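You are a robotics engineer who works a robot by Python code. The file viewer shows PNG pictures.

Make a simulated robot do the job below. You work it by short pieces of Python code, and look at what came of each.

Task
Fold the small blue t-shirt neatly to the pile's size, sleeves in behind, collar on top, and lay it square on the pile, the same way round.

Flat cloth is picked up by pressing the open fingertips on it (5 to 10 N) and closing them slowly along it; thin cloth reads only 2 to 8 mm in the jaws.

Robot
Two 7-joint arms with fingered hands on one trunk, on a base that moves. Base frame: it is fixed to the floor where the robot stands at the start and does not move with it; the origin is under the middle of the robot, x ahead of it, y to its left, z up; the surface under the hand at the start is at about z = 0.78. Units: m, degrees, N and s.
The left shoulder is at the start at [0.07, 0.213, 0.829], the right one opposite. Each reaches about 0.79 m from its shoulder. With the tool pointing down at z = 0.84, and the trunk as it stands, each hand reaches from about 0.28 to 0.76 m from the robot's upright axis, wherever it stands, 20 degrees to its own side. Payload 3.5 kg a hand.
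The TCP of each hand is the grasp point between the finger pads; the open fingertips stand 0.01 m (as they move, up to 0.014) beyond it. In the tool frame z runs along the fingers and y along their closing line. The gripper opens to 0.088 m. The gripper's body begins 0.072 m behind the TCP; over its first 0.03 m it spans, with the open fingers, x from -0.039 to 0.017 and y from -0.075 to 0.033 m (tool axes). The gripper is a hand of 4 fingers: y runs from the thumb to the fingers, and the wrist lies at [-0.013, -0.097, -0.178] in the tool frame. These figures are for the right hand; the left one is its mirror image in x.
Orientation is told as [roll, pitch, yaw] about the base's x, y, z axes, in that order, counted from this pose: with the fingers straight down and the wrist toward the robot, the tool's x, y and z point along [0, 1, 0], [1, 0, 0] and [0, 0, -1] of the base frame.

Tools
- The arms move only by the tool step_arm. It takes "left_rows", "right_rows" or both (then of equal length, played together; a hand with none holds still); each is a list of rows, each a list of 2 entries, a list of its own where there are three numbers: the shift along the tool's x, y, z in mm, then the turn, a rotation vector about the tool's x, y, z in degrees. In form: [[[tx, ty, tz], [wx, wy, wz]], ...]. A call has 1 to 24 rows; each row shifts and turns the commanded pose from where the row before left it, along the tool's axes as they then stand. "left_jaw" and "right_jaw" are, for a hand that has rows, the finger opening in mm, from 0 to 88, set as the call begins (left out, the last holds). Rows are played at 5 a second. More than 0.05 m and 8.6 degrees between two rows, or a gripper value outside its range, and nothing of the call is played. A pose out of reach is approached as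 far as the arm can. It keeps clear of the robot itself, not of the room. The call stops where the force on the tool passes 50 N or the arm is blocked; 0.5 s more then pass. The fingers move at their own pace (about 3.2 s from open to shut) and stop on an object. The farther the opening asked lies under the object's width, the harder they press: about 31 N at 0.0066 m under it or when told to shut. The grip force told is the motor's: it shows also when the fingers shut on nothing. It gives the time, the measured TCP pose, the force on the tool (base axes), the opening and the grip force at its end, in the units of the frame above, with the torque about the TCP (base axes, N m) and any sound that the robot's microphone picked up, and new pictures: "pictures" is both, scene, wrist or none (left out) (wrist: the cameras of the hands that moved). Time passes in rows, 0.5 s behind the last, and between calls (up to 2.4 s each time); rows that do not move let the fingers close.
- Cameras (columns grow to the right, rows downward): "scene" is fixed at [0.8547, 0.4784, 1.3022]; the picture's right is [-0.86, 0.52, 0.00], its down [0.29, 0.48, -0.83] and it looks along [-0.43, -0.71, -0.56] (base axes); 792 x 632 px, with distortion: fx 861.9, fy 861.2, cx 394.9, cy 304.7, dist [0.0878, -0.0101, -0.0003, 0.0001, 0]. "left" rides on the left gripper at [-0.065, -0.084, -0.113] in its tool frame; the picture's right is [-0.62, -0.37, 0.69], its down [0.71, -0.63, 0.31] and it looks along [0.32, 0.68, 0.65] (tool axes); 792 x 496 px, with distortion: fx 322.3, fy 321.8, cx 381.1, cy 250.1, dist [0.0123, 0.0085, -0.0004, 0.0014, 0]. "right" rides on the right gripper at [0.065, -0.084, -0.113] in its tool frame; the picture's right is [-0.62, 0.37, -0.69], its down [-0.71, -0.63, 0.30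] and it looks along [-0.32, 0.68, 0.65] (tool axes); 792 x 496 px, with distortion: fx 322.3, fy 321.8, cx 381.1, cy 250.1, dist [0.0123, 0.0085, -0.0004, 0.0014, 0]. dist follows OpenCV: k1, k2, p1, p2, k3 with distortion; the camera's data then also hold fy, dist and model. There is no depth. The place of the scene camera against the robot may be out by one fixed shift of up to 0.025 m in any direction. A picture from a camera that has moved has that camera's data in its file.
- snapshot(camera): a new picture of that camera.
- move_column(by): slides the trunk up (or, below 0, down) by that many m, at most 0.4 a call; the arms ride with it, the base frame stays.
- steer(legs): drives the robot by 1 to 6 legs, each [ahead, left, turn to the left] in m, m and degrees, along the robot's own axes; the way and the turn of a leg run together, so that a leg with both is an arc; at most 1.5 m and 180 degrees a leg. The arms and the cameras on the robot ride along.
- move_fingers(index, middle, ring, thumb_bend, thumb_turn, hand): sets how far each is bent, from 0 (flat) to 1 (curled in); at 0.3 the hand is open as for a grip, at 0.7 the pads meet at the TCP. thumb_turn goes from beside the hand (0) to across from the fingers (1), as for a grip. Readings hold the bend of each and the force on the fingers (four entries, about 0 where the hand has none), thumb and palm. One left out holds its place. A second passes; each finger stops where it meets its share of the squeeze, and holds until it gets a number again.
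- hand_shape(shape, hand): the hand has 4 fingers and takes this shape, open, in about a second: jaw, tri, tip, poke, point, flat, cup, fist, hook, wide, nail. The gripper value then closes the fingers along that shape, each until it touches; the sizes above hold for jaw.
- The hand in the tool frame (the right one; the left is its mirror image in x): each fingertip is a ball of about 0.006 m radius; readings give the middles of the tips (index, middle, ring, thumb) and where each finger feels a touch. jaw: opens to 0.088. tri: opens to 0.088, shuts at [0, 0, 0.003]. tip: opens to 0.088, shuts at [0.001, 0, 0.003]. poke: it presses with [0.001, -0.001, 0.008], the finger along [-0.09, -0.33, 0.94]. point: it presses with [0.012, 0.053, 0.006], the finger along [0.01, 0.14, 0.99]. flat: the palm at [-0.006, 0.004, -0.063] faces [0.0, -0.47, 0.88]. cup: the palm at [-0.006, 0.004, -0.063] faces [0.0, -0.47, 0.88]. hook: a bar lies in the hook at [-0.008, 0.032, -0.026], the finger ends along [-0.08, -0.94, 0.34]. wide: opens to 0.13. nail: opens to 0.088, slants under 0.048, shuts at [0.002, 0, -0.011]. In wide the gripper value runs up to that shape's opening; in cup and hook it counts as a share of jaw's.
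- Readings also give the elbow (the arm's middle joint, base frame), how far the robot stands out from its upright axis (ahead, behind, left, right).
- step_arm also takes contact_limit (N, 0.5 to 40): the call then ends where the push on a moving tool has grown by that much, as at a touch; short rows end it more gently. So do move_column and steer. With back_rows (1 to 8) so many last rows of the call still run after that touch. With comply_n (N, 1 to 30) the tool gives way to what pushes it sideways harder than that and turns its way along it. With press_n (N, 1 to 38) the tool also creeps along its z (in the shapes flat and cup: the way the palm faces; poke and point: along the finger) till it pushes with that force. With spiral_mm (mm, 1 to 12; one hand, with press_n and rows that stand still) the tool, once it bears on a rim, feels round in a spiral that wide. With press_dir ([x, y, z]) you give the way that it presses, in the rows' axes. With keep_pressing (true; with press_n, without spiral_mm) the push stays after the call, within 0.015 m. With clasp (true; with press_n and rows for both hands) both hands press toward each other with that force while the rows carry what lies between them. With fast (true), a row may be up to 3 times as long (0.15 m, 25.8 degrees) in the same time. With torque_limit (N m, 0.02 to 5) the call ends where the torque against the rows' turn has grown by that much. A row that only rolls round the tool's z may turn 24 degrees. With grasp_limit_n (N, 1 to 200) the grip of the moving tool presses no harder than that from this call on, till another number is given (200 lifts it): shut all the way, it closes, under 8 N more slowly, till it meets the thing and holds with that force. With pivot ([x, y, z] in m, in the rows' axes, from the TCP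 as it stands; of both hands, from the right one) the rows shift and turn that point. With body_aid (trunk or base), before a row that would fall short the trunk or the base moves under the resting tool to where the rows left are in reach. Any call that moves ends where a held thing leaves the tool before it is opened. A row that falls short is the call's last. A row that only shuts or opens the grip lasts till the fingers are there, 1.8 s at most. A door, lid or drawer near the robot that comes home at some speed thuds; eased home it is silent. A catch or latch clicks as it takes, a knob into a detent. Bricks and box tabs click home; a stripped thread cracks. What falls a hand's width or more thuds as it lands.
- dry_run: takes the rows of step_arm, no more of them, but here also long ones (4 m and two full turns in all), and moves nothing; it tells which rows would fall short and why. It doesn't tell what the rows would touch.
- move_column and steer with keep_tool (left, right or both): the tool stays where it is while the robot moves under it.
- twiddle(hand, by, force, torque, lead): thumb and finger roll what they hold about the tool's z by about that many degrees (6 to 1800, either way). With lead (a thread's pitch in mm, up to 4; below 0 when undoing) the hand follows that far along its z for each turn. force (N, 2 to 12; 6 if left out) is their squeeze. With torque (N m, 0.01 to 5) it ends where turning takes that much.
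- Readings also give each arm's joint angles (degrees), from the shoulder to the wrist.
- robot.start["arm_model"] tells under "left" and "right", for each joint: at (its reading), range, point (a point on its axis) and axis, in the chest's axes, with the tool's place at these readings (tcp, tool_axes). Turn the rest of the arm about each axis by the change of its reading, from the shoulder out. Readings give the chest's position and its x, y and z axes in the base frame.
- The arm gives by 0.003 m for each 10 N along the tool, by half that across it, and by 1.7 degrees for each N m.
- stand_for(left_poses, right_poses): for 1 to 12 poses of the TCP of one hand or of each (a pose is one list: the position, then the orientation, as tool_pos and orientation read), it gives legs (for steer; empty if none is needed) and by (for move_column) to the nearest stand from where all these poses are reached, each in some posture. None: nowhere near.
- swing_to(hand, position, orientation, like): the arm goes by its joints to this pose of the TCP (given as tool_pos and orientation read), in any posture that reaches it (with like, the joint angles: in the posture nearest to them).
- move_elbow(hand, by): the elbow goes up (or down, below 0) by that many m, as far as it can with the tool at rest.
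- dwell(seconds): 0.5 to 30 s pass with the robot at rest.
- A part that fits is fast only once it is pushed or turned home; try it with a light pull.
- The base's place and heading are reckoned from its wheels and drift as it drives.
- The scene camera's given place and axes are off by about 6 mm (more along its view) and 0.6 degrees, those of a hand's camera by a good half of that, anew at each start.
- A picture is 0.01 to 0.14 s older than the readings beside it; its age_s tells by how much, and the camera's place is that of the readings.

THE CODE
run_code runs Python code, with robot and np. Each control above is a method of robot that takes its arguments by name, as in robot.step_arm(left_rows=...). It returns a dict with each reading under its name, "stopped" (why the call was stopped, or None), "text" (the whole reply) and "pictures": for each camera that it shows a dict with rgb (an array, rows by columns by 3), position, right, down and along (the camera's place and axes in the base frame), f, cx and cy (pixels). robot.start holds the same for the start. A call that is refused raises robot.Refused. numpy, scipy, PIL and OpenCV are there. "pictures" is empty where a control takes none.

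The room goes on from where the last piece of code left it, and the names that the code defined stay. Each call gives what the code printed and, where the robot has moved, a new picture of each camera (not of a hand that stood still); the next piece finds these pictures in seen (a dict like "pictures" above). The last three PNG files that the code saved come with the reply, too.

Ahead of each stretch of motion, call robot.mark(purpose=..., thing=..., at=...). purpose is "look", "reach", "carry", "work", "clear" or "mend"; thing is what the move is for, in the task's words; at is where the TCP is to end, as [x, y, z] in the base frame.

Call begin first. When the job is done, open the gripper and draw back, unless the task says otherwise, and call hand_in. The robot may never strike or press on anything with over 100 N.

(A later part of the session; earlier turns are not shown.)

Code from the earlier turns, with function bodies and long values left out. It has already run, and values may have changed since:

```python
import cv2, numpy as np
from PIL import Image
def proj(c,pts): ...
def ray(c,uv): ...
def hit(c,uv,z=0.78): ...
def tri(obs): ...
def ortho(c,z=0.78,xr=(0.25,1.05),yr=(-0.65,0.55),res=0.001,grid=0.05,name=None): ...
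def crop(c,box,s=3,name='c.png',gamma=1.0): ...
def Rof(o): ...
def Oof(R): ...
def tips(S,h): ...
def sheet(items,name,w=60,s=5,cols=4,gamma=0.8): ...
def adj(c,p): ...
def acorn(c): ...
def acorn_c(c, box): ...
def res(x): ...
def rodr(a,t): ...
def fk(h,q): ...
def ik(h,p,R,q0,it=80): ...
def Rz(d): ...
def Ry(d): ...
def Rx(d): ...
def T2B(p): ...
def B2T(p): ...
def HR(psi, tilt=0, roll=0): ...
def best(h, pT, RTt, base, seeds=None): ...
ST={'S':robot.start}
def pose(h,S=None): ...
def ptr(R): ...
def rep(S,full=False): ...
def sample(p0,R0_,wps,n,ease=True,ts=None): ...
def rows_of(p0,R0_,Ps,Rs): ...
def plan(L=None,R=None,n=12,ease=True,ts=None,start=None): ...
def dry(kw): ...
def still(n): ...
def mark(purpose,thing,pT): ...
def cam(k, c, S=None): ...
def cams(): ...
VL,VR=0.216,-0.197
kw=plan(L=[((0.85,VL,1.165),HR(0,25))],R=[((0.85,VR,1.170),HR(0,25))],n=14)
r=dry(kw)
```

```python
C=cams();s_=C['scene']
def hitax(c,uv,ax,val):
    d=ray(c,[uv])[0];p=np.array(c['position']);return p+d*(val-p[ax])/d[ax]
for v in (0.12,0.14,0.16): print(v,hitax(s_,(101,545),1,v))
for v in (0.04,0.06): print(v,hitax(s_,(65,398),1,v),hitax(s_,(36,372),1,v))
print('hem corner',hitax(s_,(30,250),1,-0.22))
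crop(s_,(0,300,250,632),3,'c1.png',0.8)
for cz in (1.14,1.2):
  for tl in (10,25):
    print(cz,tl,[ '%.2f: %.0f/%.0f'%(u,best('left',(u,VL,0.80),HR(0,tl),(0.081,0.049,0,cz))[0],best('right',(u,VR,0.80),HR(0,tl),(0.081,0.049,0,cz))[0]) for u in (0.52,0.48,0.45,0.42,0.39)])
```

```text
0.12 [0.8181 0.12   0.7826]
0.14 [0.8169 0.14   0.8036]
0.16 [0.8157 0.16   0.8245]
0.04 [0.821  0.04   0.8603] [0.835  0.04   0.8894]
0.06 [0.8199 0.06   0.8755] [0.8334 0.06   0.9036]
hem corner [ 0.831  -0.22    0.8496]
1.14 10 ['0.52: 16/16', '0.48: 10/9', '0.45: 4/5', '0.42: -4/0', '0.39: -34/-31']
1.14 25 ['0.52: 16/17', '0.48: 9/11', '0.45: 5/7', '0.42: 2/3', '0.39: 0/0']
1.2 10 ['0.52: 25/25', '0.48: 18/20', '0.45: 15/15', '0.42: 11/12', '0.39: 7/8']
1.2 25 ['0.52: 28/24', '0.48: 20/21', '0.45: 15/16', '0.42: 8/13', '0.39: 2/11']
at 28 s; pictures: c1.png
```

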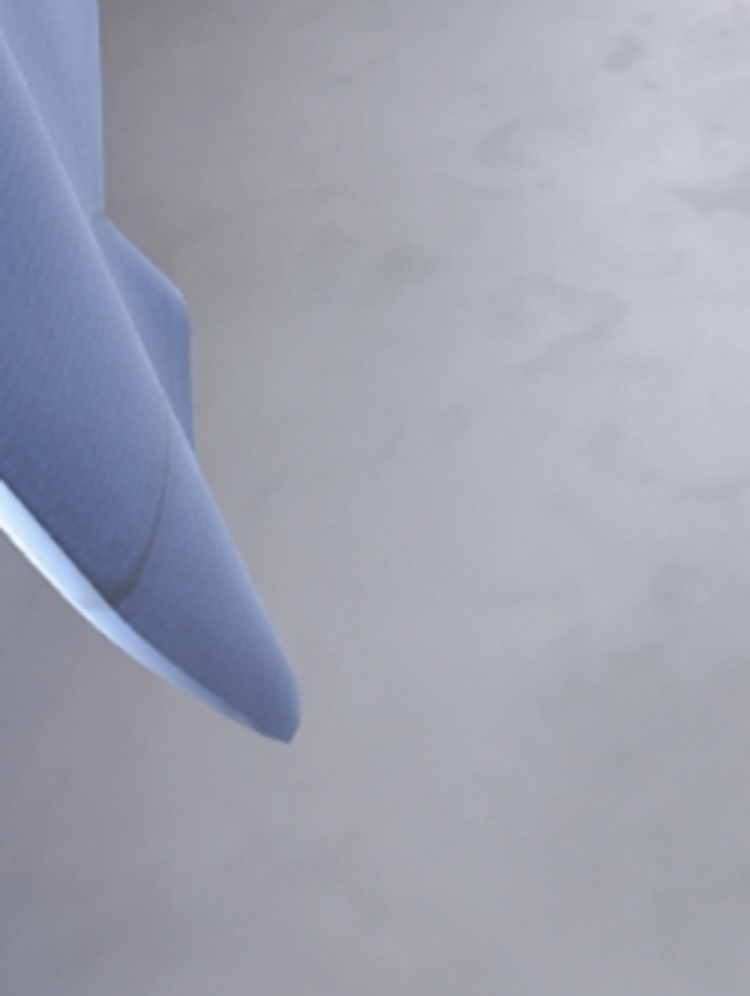

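```python
mark('work','small blue t-shirt',(0.43,VL,0.80))
rep(robot.move_column(by=0.065,keep_tool='both'))
path=[(0.835,1.14,25),(0.755,1.09,25),(0.66,1.0,25),(0.55,0.89,25),(0.475,0.82,25),(0.435,0.805,25)]
kw=plan(L=[((u,VL,z-0.003),HR(0,t)) for u,z,t in path],R=[((u,VR,z+0.002),HR(0,t)) for u,z,t in path],n=24)
r=dry(kw)
if 'every row' in r['text']:
    rep(robot.step_arm(**kw))
    C=cams();ortho(C['scene'],z=0.785,xr=(0.33,0.92),yr=(-0.45,0.4),res=0.0008,name='c1.png')
```

```text
t 29.6 stopped None base [0.0871, 0.037, -8.0] chest z 1.2022
  left T [0.8446 0.2165 1.1658] psi/tilt/roll [-0.1 25.   0.1] F [-0.6 -0.6 -0.5] open 0.0 grip 30.8 ff [0.0, 0.0, 0.0, 0.1, 0.0, 0.0] q [121.  16.  50.  59.  34.   5. -38.]
  right T [ 0.8443 -0.198   1.1709] psi/tilt/roll [-0.1 25.  -0.3] F [-0.   1.5 -0.9] open 0.0 grip 31.0 ff [0.0, 0.1, 0.0, 0.1, 0.0, 0.0] q [121.  26.  50.  58.  31.   1. -47.]
DRY: every row is in reach
left fingertips at the last pose, as now bent (base frame): [[0.465, 0.146, 0.8], [0.466, 0.16, 0.798], [0.464, 0.175, 0.801], [0.453, 0.152, 0.794]]
right fingertips at the last pose, as now bent (base frame): [[0.411, -0.251, 0.805], [0.409, -0.265, 0.803], [0.401, -0.278, 0.806], [0.397, -0.254, 0.799]]
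t 35.9 stopped None base [0.0871, 0.037, -8.0] chest z 1.2036
  left T [0.4361 0.2144 0.8014] psi/tilt/roll [ 0.1 25.   0. ] F [-0.7  0.4  0.1] open 0.0 grip 31.6 ff [0.0, 0.0, 0.1, 0.0, 0.0, 0.1] q [ 85.   9.  15. 128.  10. 104.  -8.]
  right T [ 0.4366 -0.1964  0.8067] psi/tilt/roll [-0.1 24.9  0.3] F [ 0.2  0.4 -0.1] open 0.0 grip 31.0 ff [0.0, 0.0, 0.1, 0.1, 0.0, 0.0] q [  36.   61.   58.  126.  -83.   37. -144.]
at 36 s; pictures: scene, right, left, c1.png
```

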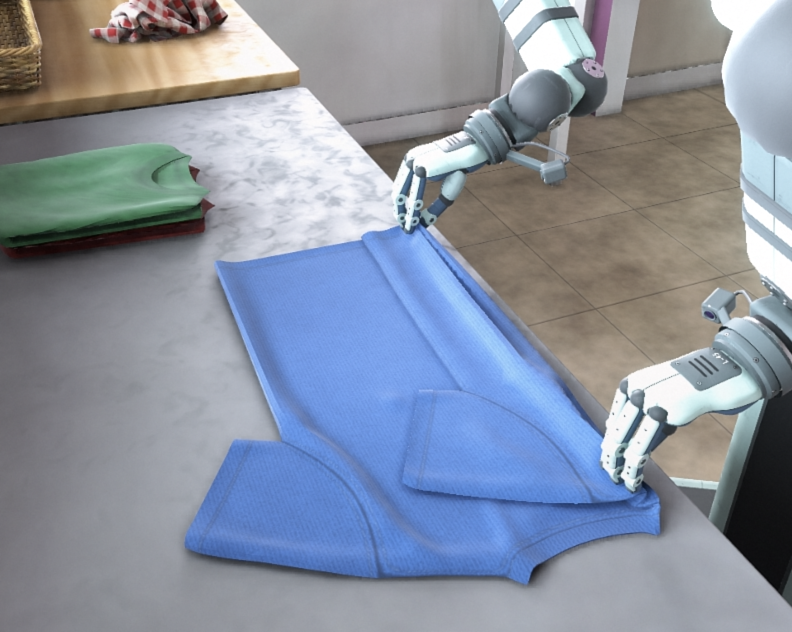

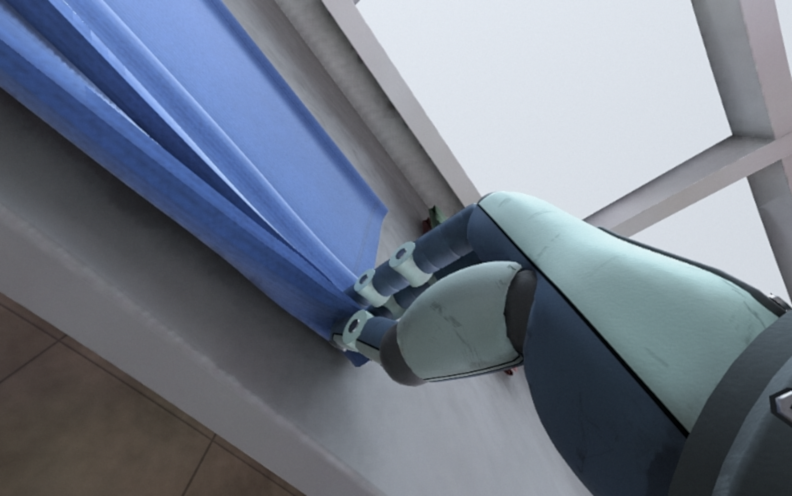

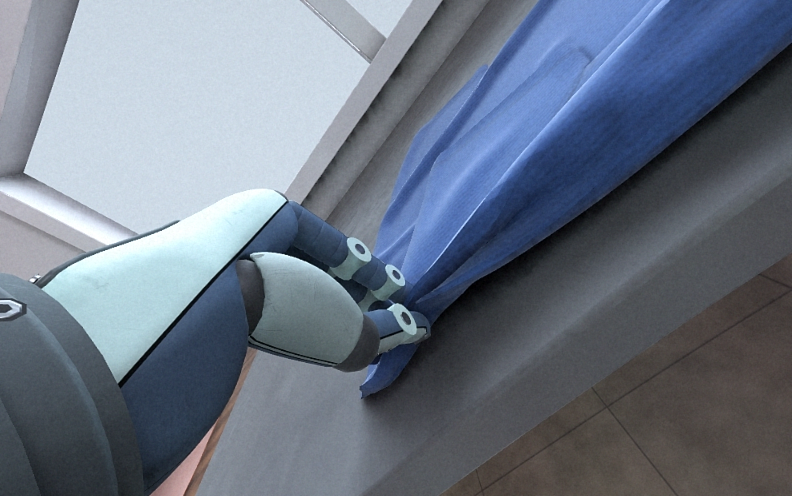

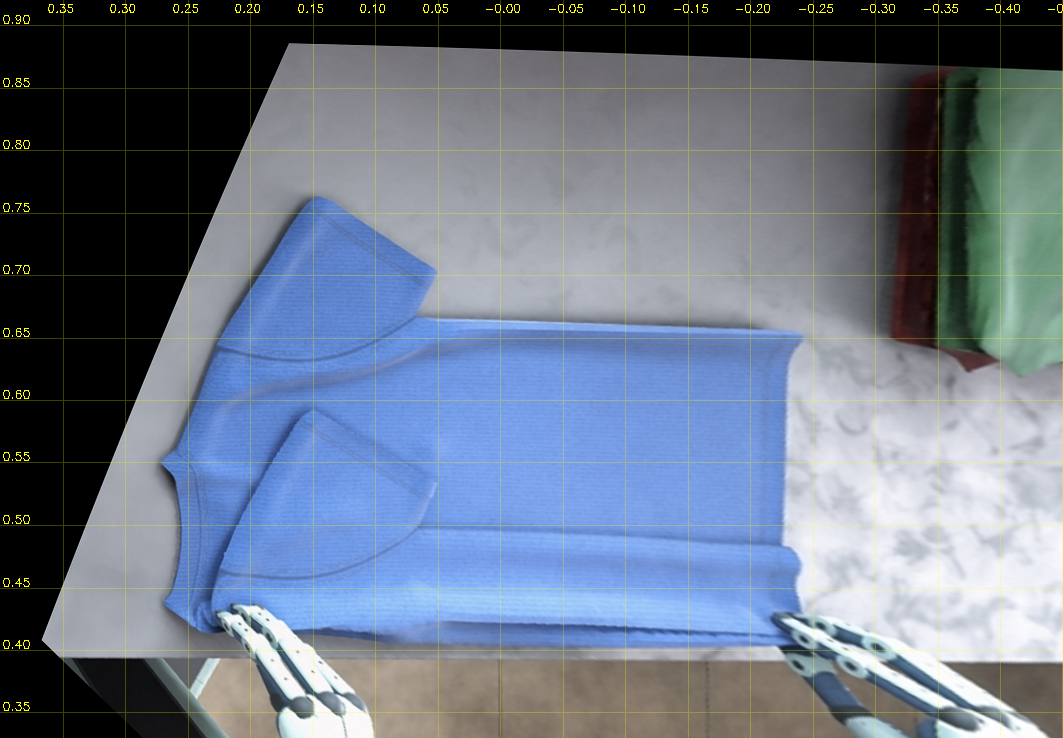

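```python
mark('clear','small blue t-shirt',(0.42,VL,0.81))
pl,Rl=pose('left');pr,Rr=pose('right')
kw=plan(L=[(pl+[-0.008,0,0.002],Rl)],R=[(pr+[-0.008,0,0.002],Rr)],n=8)
rep(robot.step_arm(**kw,left_jaw=45,right_jaw=45))
C=cams();ortho(C['scene'],z=0.785,xr=(0.33,0.8),yr=(-0.33,0.33),res=0.0006,name='c1.png')
```

```text
t 38.6 stopped None base [0.0871, 0.037, -8.0] chest z 1.2031
  left T [0.4283 0.2149 0.8039] psi/tilt/roll [ 0.1 25.   0. ] F [-0.8  0.5  0. ] open 0.0449 grip 0.0 ff [0.0, 0.1, 0.1, 0.0, 0.1, 0.0] q [ 85.   9.  15. 130.  10. 106.  -8.]
  right T [ 0.4285 -0.1963  0.8086] psi/tilt/roll [-0.1 25.   0.3] F [-0.1  0.1 -0.1] open 0.0444 grip 0.1 ff [0.1, 0.1, 0.0, 0.0, 0.0, 0.0] q [  22.   64.   73.  128.  -78.   34. -147.]
at 39 s; pictures: scene, right, left, c1.png
```

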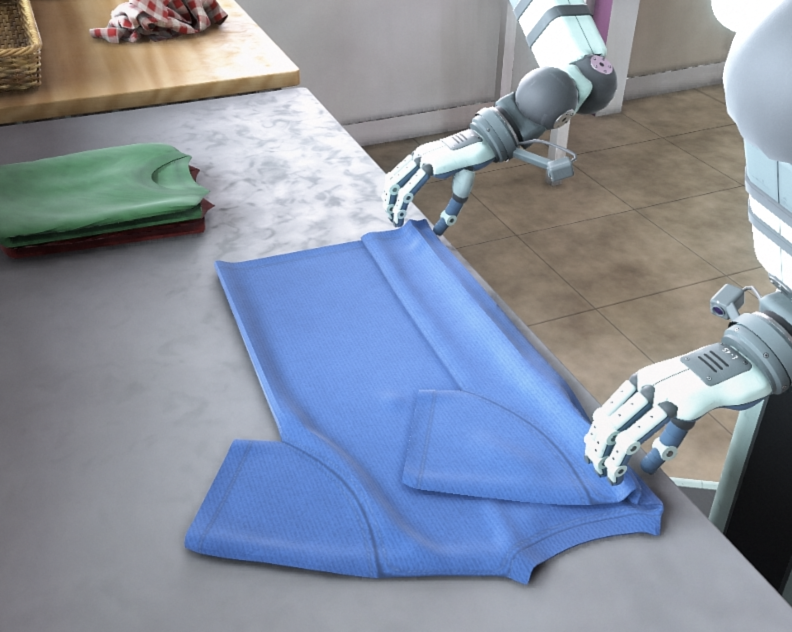

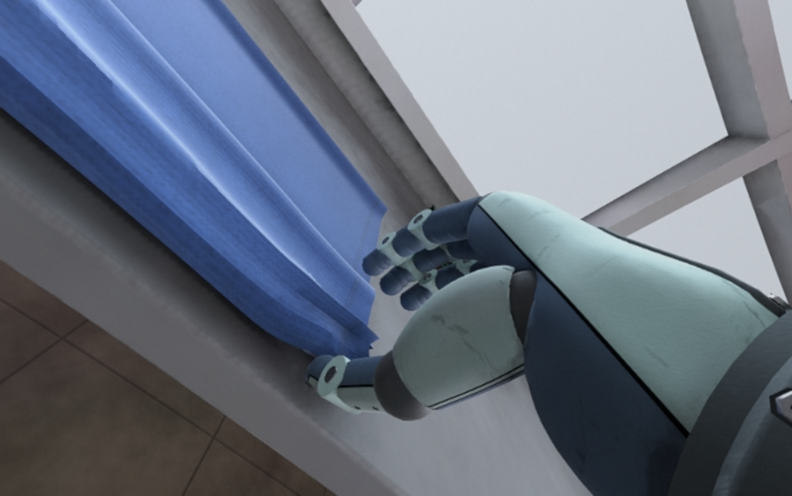

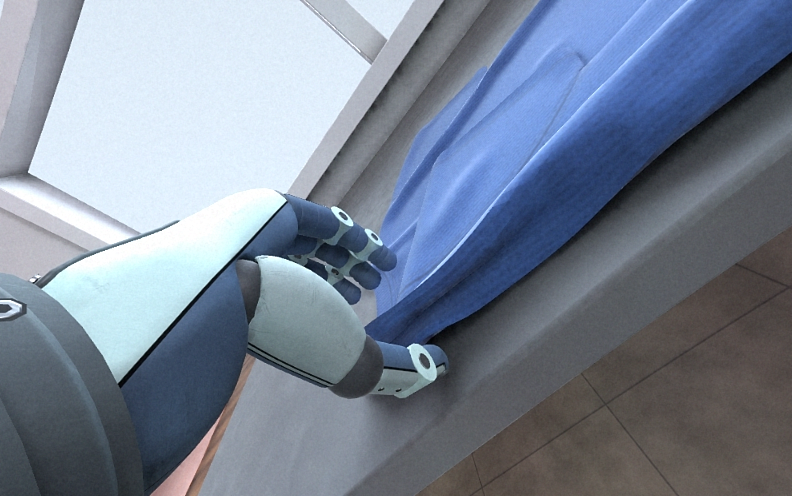

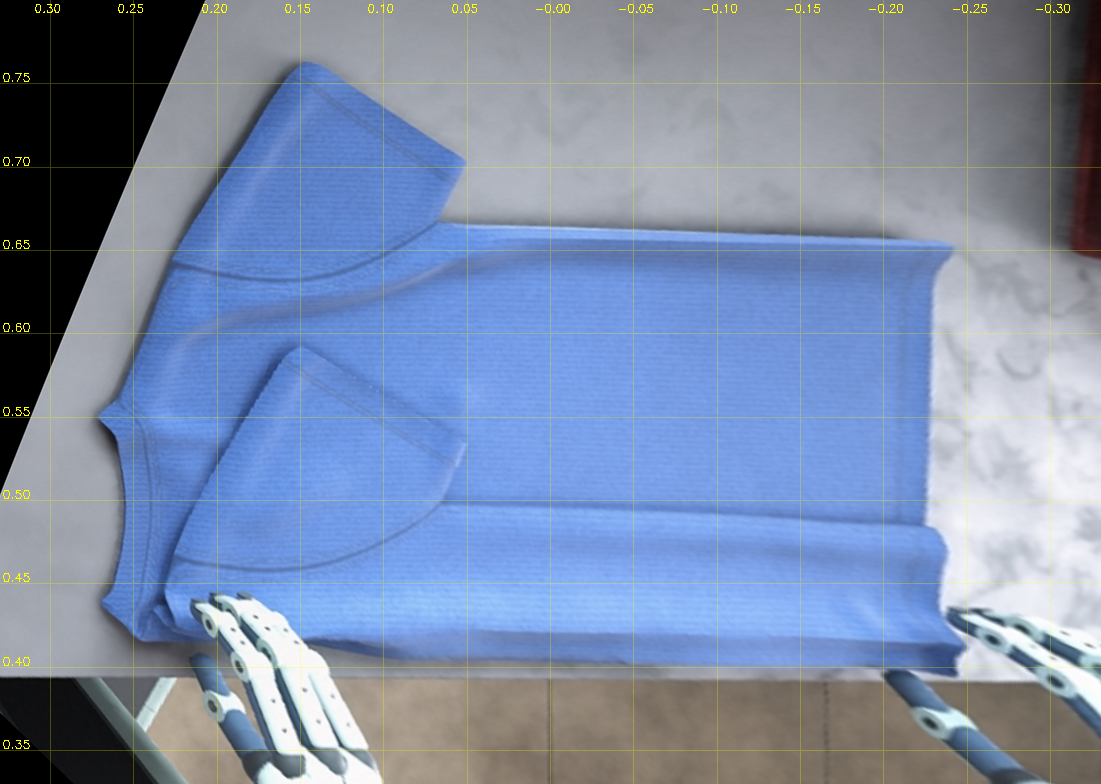

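```python
GL=np.array([0.730,0.122]);GR=np.array([0.651,-0.203])
mark('reach','small blue t-shirt',(GL[0],GL[1],0.79))
pl,Rl=pose('left');pr,Rr=pose('right')
kw=plan(L=[(pl+[-0.006,0,0.035],Rl),((0.52,0.19,0.875),HR(0,18)),((GL[0]-0.03,GL[1],0.855),HR(0,3)),((GL[0],GL[1],0.822),HR(0))],
        R=[(pr+[-0.006,0,0.035],Rr),((0.50,-0.2,0.875),HR(0,18)),((GR[0]-0.03,GR[1],0.86),HR(0,3)),((GR[0],GR[1],0.827),HR(0))],n=17,ts=[0,0.14,0.4,0.85,1])
r=dry(kw)
if 'every row' in r['text']:
    rep(robot.step_arm(**kw,left_jaw=42,right_jaw=42))
    C=cams()
    a=ortho(C['left'],z=0.783,xr=(0.6,0.82),yr=(0.0,0.25),res=0.0004,grid=0.025);b=ortho(C['right'],z=0.787,xr=(0.53,0.75),yr=(-0.3,-0.05),res=0.0004,grid=0.025)
    Image.fromarray(np.hstack([a[:550],b[:550]])).save('c1.png')
    ortho(C['scene'],z=0.785,xr=(0.33,0.8),yr=(-0.33,0.33),res=0.0006,name='c2.png')
    print(ST['S']['left_fingertips'],ST['S']['right_fingertips'])
```

```text
DRY: every row is in reach
left fingertips at the last pose, as now bent (base frame): [[0.768, 0.01, 0.82], [0.77, 0.023, 0.819], [0.772, 0.037, 0.823], [0.711, 0.023, 0.82]]
right fingertips at the last pose, as now bent (base frame): [[0.646, -0.291, 0.825], [0.644, -0.305, 0.825], [0.642, -0.318, 0.828], [0.586, -0.287, 0.826]]
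t 43.0 stopped None base [0.0871, 0.037, -8.0] chest z 1.204
  left T [0.7301 0.1207 0.8228] psi/tilt/roll [-0.2  0.3  0. ] F [-0.5  0.   0.4] open 0.0414 grip 0.1 ff [0.0, 0.0, 0.0, 0.1, 0.0, 0.1] q [ 55.  12. 125.  58.  36.  53. -97.]
  right T [ 0.6504 -0.2034  0.8278] psi/tilt/roll [-0.1 -0.   0.2] F [0.1 0.2 0.1] open 0.0414 grip 0.1 ff [0.0, 0.1, 0.0, 0.0, 0.0, 0.0] q [ 65.  50.  97.  90.  42.  34. -69.]
[[-0.0052, 0.0275, 0.0033], [0.0094, 0.0268, 0.0025], [0.0229, 0.0279, 0.0009], [0.0003, -0.0269, 0.0014]] [[0.0048, 0.0281, 0.0035], [-0.0086, 0.0271, 0.0025], [-0.0227, 0.0276, 0.0], [-0.0003, -0.027, 0.0037]]
at 43 s; pictures: scene, right, left, c1.png, c2.png
```

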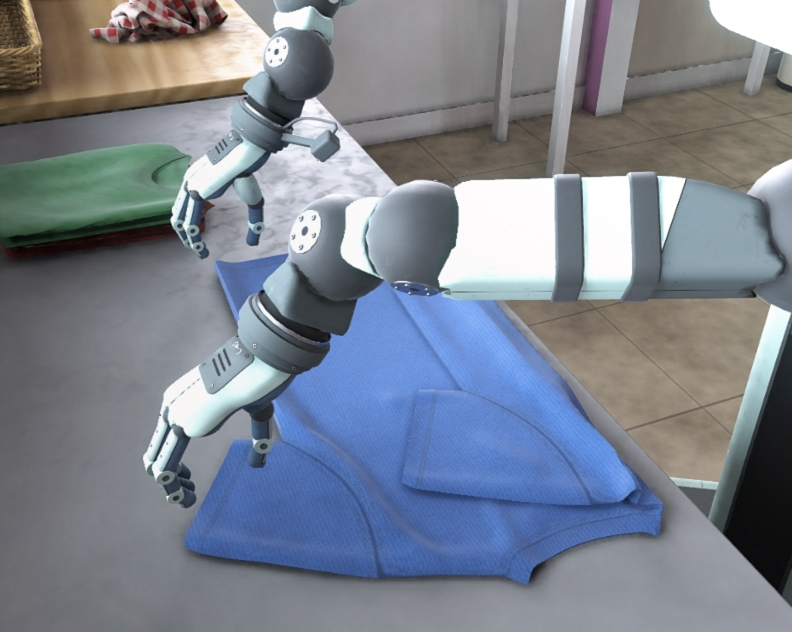

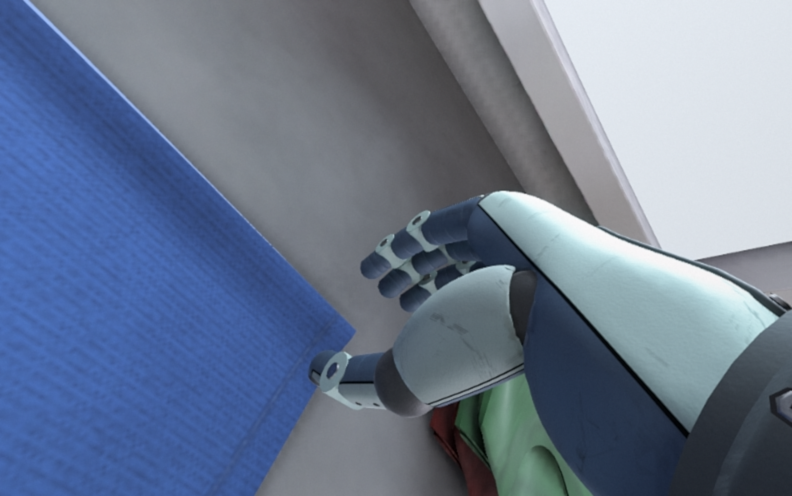

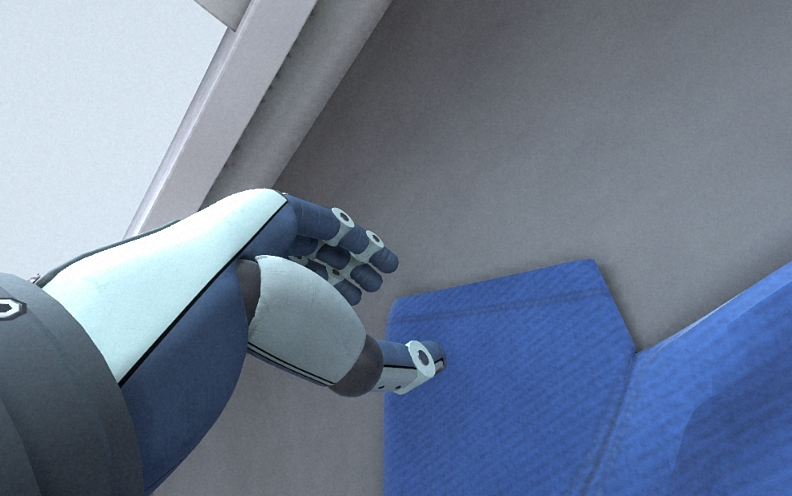

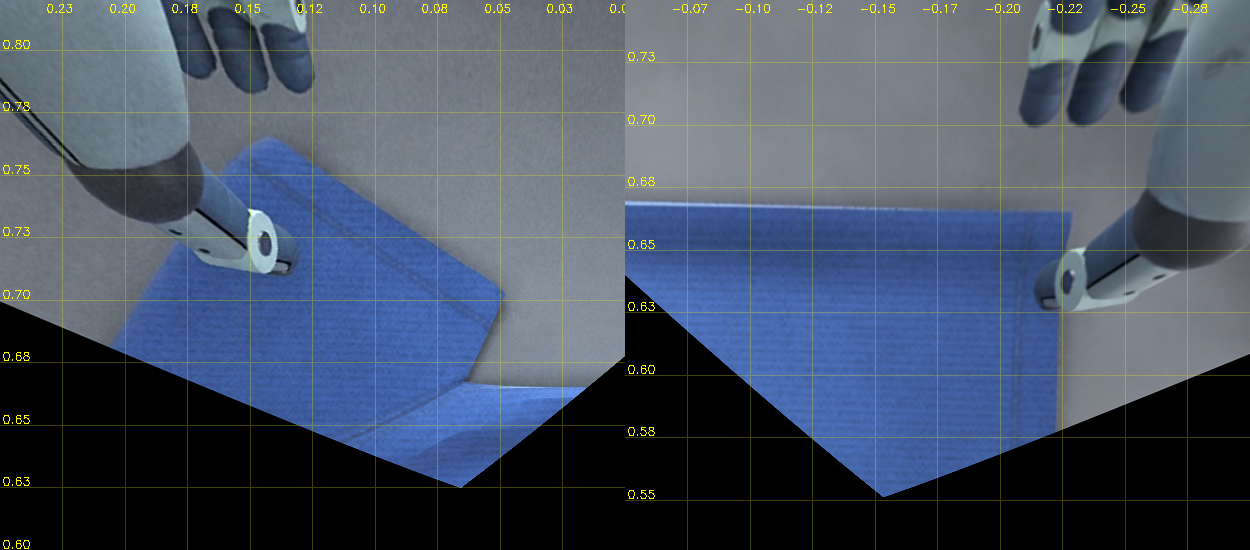

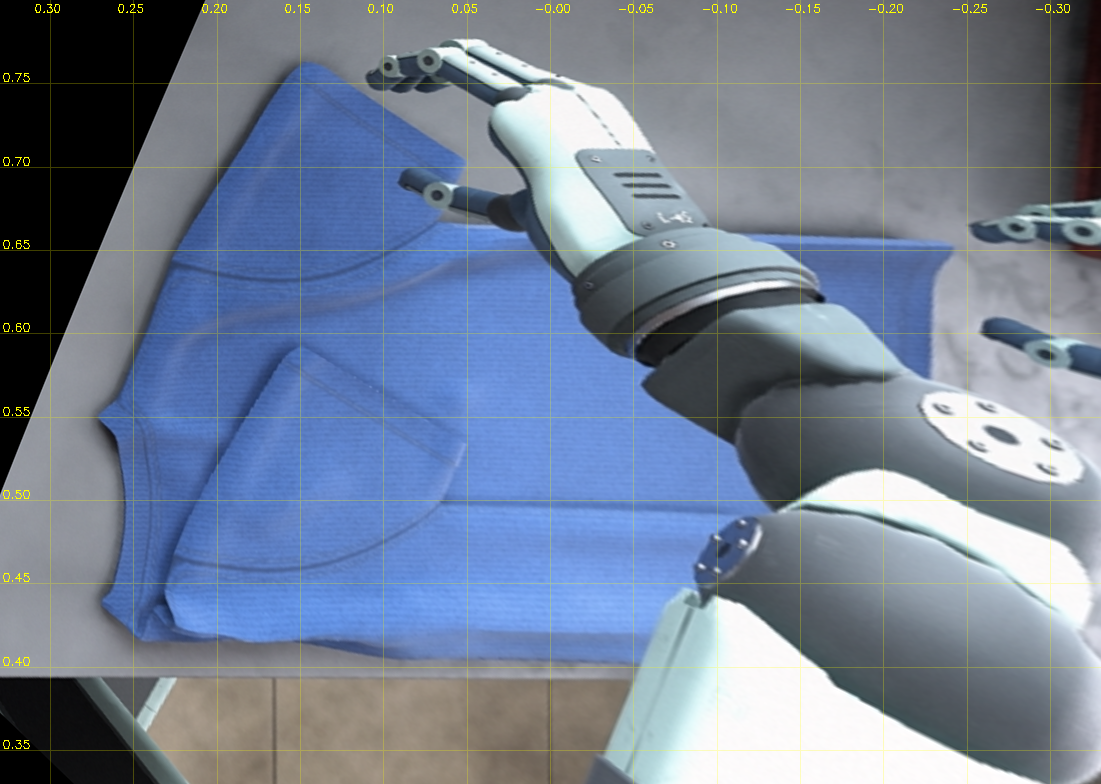

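```python
GL=np.array([0.744,0.122]);GR=np.array([0.658,-0.203])
mark('reach','small blue t-shirt',(GL[0],GL[1],0.788))
rep(robot.step_arm(**plan(L=[((GL[0],GL[1],0.80),HR(0)),((GL[0],GL[1],0.791),HR(0))],R=[((GR[0],GR[1],0.805),HR(0)),((GR[0],GR[1],0.795),HR(0))],n=5)))
rep(robot.step_arm(left_rows=still(6),right_rows=still(6),press_n=6.5))
```

```text
t 45.0 stopped None base [0.0871, 0.037, -8.0] chest z 1.2039
  left T [0.7441 0.122  0.7913] psi/tilt/roll [ 0.1 -0.   0.1] F [-0.5  0.2  0.5] open 0.0414 grip 0.0 ff [0.0, 0.0, 0.0, 0.0, 0.1, 0.0] q [  56.    8.  121.   45.   29.   45. -101.]
  right T [ 0.6589 -0.2033  0.7947] psi/tilt/roll [ 0.3  0.2 -0.4] F [ 0.2  0.2 -0.1] open 0.0414 grip 0.1 ff [0.0, 0.1, 0.1, 0.1, 0.0, 0.0] q [ 62.  47.  96.  84.  35.  33. -74.]
t 46.7 stopped None base [0.0871, 0.037, -8.0] chest z 1.2041
  left T [0.7441 0.1219 0.7877] psi/tilt/roll [ 0.2 -0.   0. ] F [0.3 0.5 7.5] open 0.0419 grip 0.1 ff [0.1, 0.0, 0.0, 0.1, 0.0, 0.0] q [  57.    7.  120.   43.   29.   44. -102.]
  right T [ 0.6597 -0.2031  0.7934] psi/tilt/roll [ 0.2  0.1 -0.1] F [0.3 0.3 5.8] open 0.0423 grip 0.0 ff [0.1, 0.0, 0.0, 0.0, 0.0, 0.1] q [ 62.  47.  96.  82.  35.  32. -75.]
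at 47 s; pictures: scene, right, left
```

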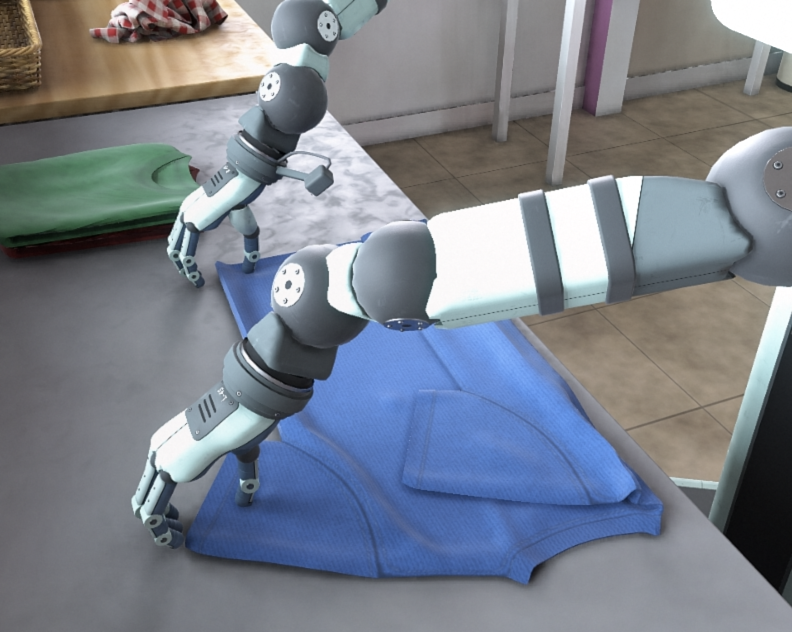

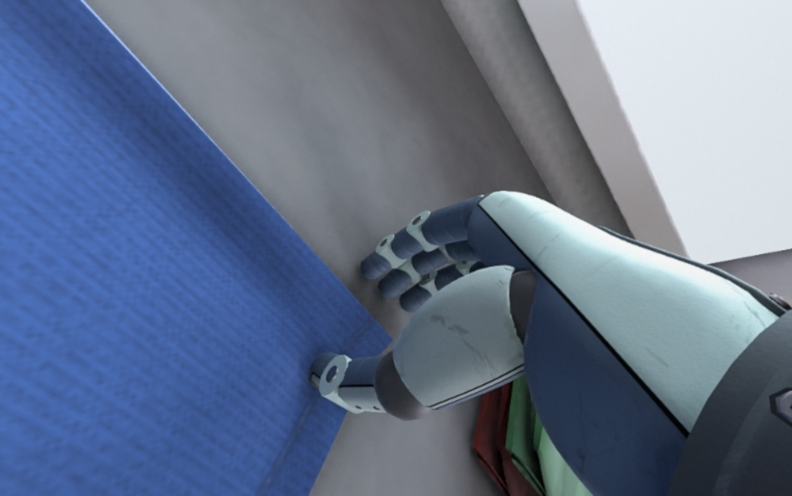

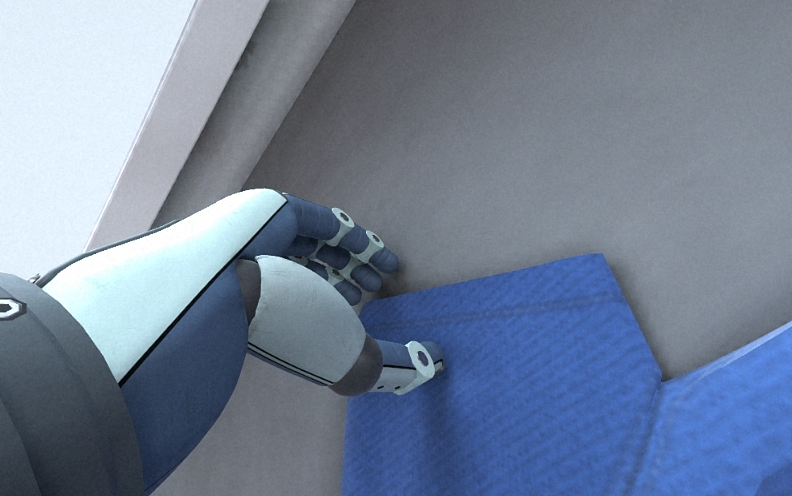

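```python
rows=[[[0,-1.4,0],[0,0,0]]]*8+still(2)
rep(robot.step_arm(left_rows=rows,right_rows=rows,press_n=6.5,left_jaw=0,right_jaw=0))
print(ST['S']['left_fingertips'],ST['S']['right_fingertips'])
C=cams();ortho(C['scene'],z=0.785,xr=(0.33,0.8),yr=(-0.33,0.33),res=0.0006,name='c2.png')
```

```text
t 49.2 stopped None base [0.0872, 0.037, -8.0] chest z 1.204
  left T [0.7318 0.1212 0.7876] psi/tilt/roll [0.1 0.1 0.1] F [-1.7 -0.6  5. ] open 0.0 grip 31.2 ff [0.0, 4.5, 0.0, 0.1, 0.0, 0.1] q [ 55.   9. 120.  50.  30.  47. -99.]
  right T [ 0.6475 -0.2026  0.7934] psi/tilt/roll [ 0.2  0.3 -0.1] F [-1.7  0.6  5.4] open 0.0 grip 30.5 ff [0.0, 0.0, 0.0, 0.1, 0.0, 0.1] q [ 61.  49.  95.  86.  34.  34. -74.]
[[-0.005, -0.0019, 0.002], [0.0096, 0.0027, 0.0036], [0.0231, -0.0005, 0.0014], [0.0032, -0.0002, 0.0003]] [[0.0051, 0.0015, 0.0034], [-0.0089, 0.001, 0.003], [-0.0235, -0.0019, 0.0001], [0.0003, -0.0117, 0.0016]]
at 50 s; pictures: scene, right, left, c2.png
```

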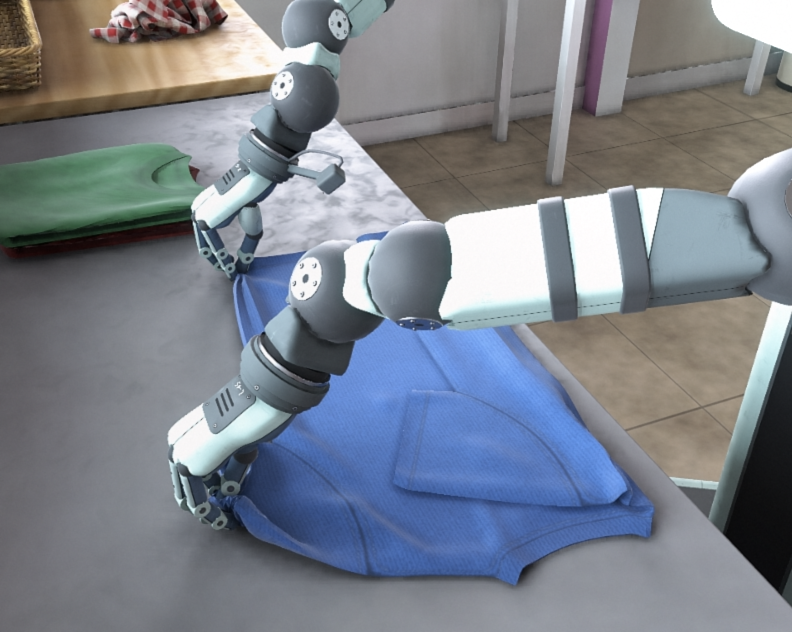

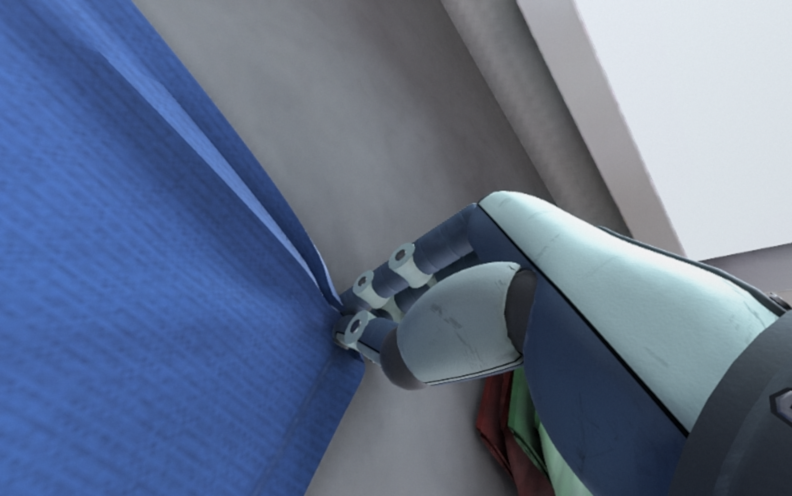

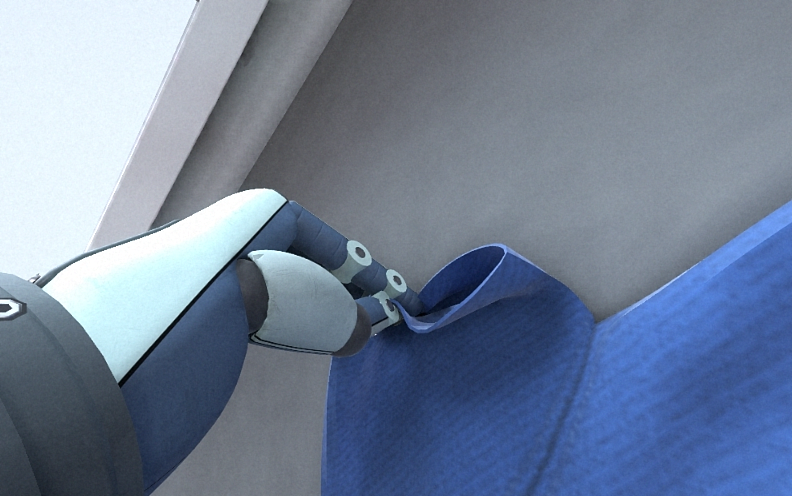

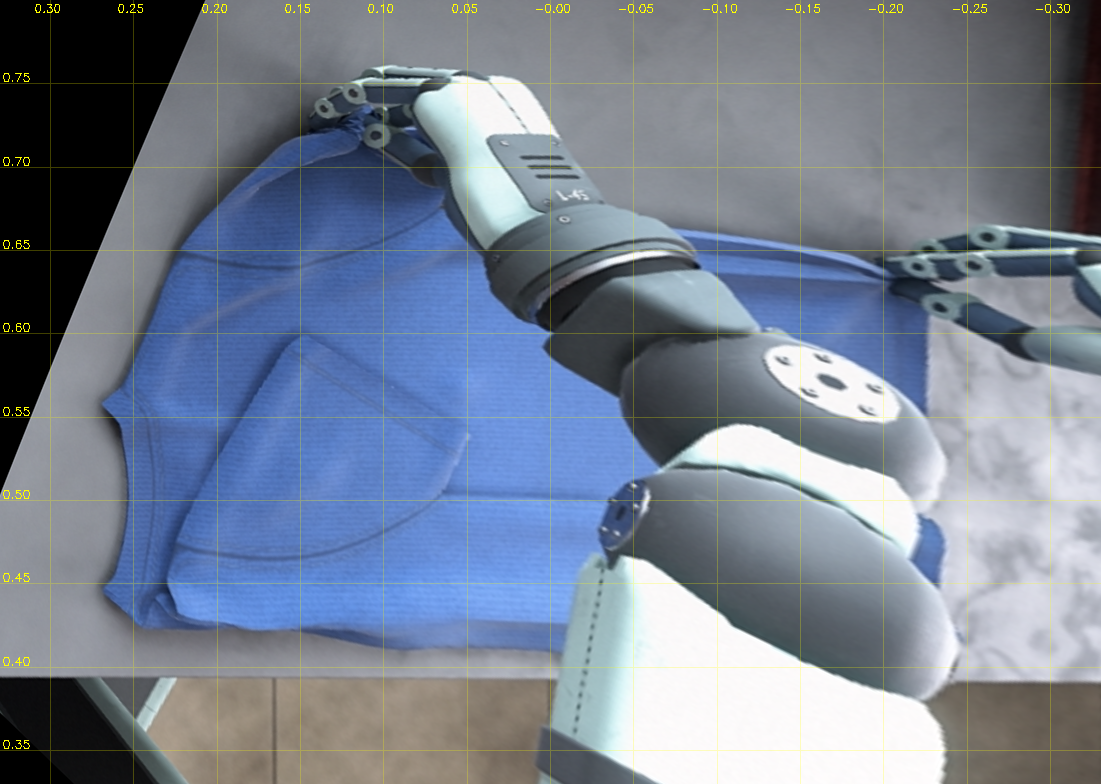

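```python
mark('work','small blue t-shirt',(0.49,0.122,0.815))
WL=[];WR=[]
for a in (25,50,75,100,125,150):
    c_,s2=np.cos(np.radians(a)),np.sin(np.radians(a));tl=30*a/180
    WL.append(((0.607+0.122*c_,0.122,0.791+0.108*s2),HR(0,tl)))
    WR.append(((0.606+0.041*c_,-0.203,0.797+0.036*s2+0.008*a/150),HR(0,tl)))
kw=plan(L=WL,R=WR,n=16,ts=np.linspace(0,1,7))
r=dry(kw)
if 'every row' in r['text']:
    rep(robot.step_arm(**kw))
    C=cams();ortho(C['scene'],z=0.787,xr=(0.33,0.8),yr=(-0.33,0.33),res=0.0006,name='c2.png')
```

```text
DRY: every row is in reach
left fingertips at the last pose, as now bent (base frame): [[0.512, 0.047, 0.84], [0.52, 0.061, 0.84], [0.517, 0.075, 0.841], [0.516, 0.056, 0.843]]
right fingertips at the last pose, as now bent (base frame): [[0.539, -0.275, 0.817], [0.537, -0.291, 0.815], [0.531, -0.303, 0.818], [0.529, -0.279, 0.813]]
t 54.6 stopped None base [0.0871, 0.037, -8.0] chest z 1.2032
  left T [0.5022 0.1237 0.8431] psi/tilt/roll [-0.  24.8 -0.2] F [-0.9  0.2 -0.1] open 0.0 grip 31.4 ff [0.1, 0.0, 0.1, 0.0, 0.0, 0.0] q [ 74.  26.  59. 123.  31.  96. -31.]
  right T [ 0.5707 -0.2039  0.8192] psi/tilt/roll [-0.2 24.7 -0.1] F [ 0.4  0.3 -0.3] open 0.0 grip 30.7 ff [0.0, 0.0, 0.1, 0.0, 0.0, 0.1] q [  48.   63.   77.  113.  -38.   46. -112.]
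at 55 s; pictures: scene, right, left, c2.png
```

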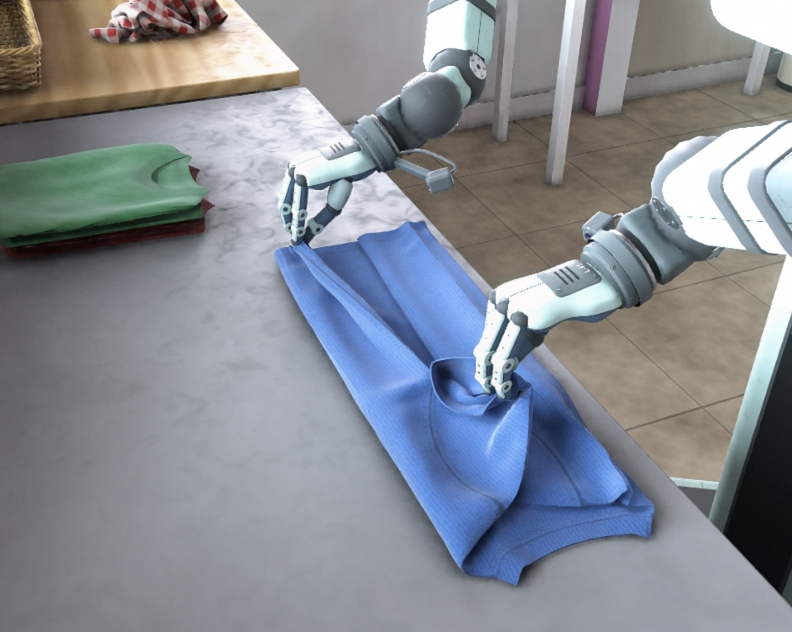

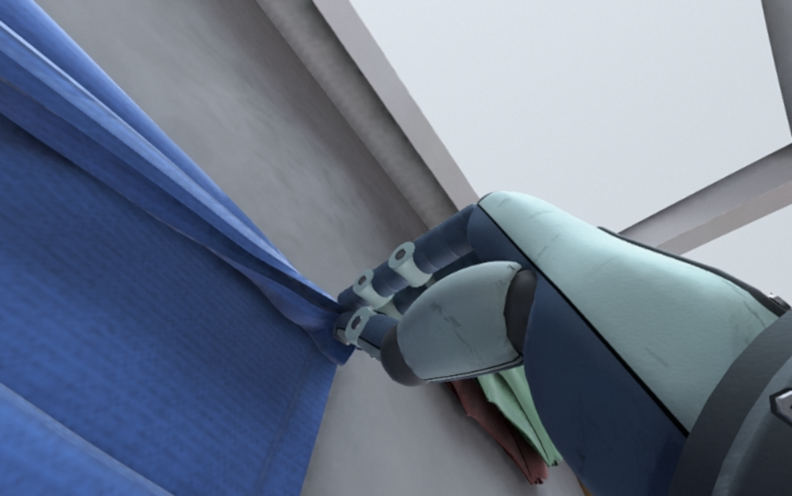

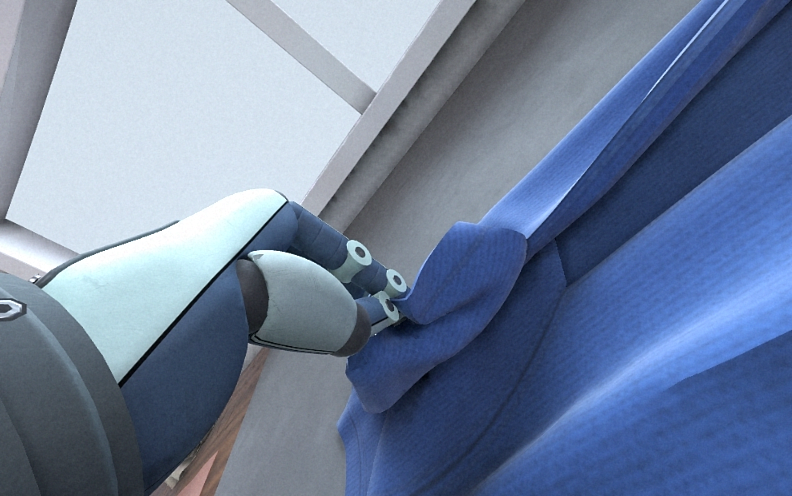

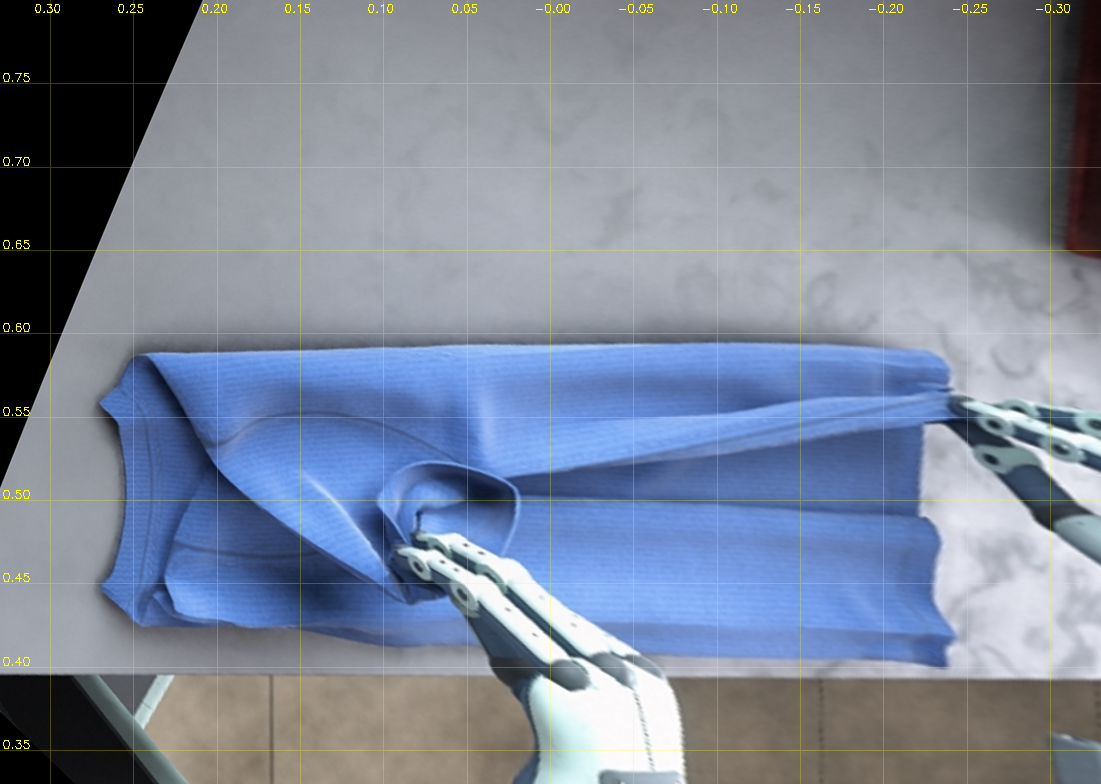

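```python
kw=plan(L=[((0.496,0.126,0.812),HR(0,38))],R=[((0.566,-0.204,0.809),HR(0,35))],n=6)
r=dry(kw)
if 'every row' in r['text']:
    rep(robot.step_arm(**kw))
    mark('clear','small blue t-shirt',(0.47,0.126,0.82))
    kw=plan(L=[((0.493,0.126,0.815),HR(0,38)),((0.470,0.126,0.819),HR(0,36))],R=[((0.563,-0.204,0.812),HR(0,35)),((0.545,-0.204,0.816),HR(0,35))],n=8,ts=[0,0.4,1])
    rep(robot.step_arm(**kw,left_jaw=30,right_jaw=30))
    C=cams();ortho(C['scene'],z=0.787,xr=(0.33,0.7),yr=(-0.33,0.33),res=0.0006,name='c2.png')
```

```text
DRY: every row is in reach
left fingertips at the last pose, as now bent (base frame): [[0.507, 0.051, 0.808], [0.516, 0.065, 0.809], [0.512, 0.078, 0.81], [0.51, 0.059, 0.812]]
right fingertips at the last pose, as now bent (base frame): [[0.536, -0.274, 0.807], [0.53, -0.29, 0.805], [0.527, -0.302, 0.808], [0.526, -0.279, 0.803]]
t 56.1 stopped None base [0.0871, 0.037, -8.0] chest z 1.204
  left T [0.4962 0.1257 0.8117] psi/tilt/roll [-0. 38. -0.] F [-1.1  0.7  0. ] open 0.0 grip 30.9 ff [0.1, 0.1, 0.0, 0.0, 0.0, 0.0] q [ 73.  12.  42. 113.  32. 110. -11.]
  right T [ 0.5652 -0.2029  0.8087] psi/tilt/roll [ 0.3 35.  -0.3] F [ 0.2 -0.1  0.5] open 0.0 grip 31.2 ff [0.0, 0.1, 0.1, 0.0, 0.1, 0.0] q [  39.   57.   75.  106.  -61.   36. -125.]
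t 59.1 stopped None base [0.0871, 0.037, -8.0] chest z 1.204
  left T [0.4701 0.1267 0.8186] psi/tilt/roll [-0.1 35.9  0.2] F [-1.   0.5  0. ] open 0.0313 grip 0.1 ff [0.0, 0.0, 0.1, 0.1, 0.0, 0.0] q [ 71.  14.  44. 118.  31. 113. -16.]
  right T [ 0.5454 -0.2047  0.816 ] psi/tilt/roll [-0.  35.1  0.3] F [-0.1  0.2  0.2] open 0.0308 grip 0.0 ff [0.0, 0.1, 0.0, 0.0, 0.1, 0.0] q [  38.   59.   73.  110.  -66.   35. -129.]
at 59 s; pictures: scene, right, left, c2.png
```

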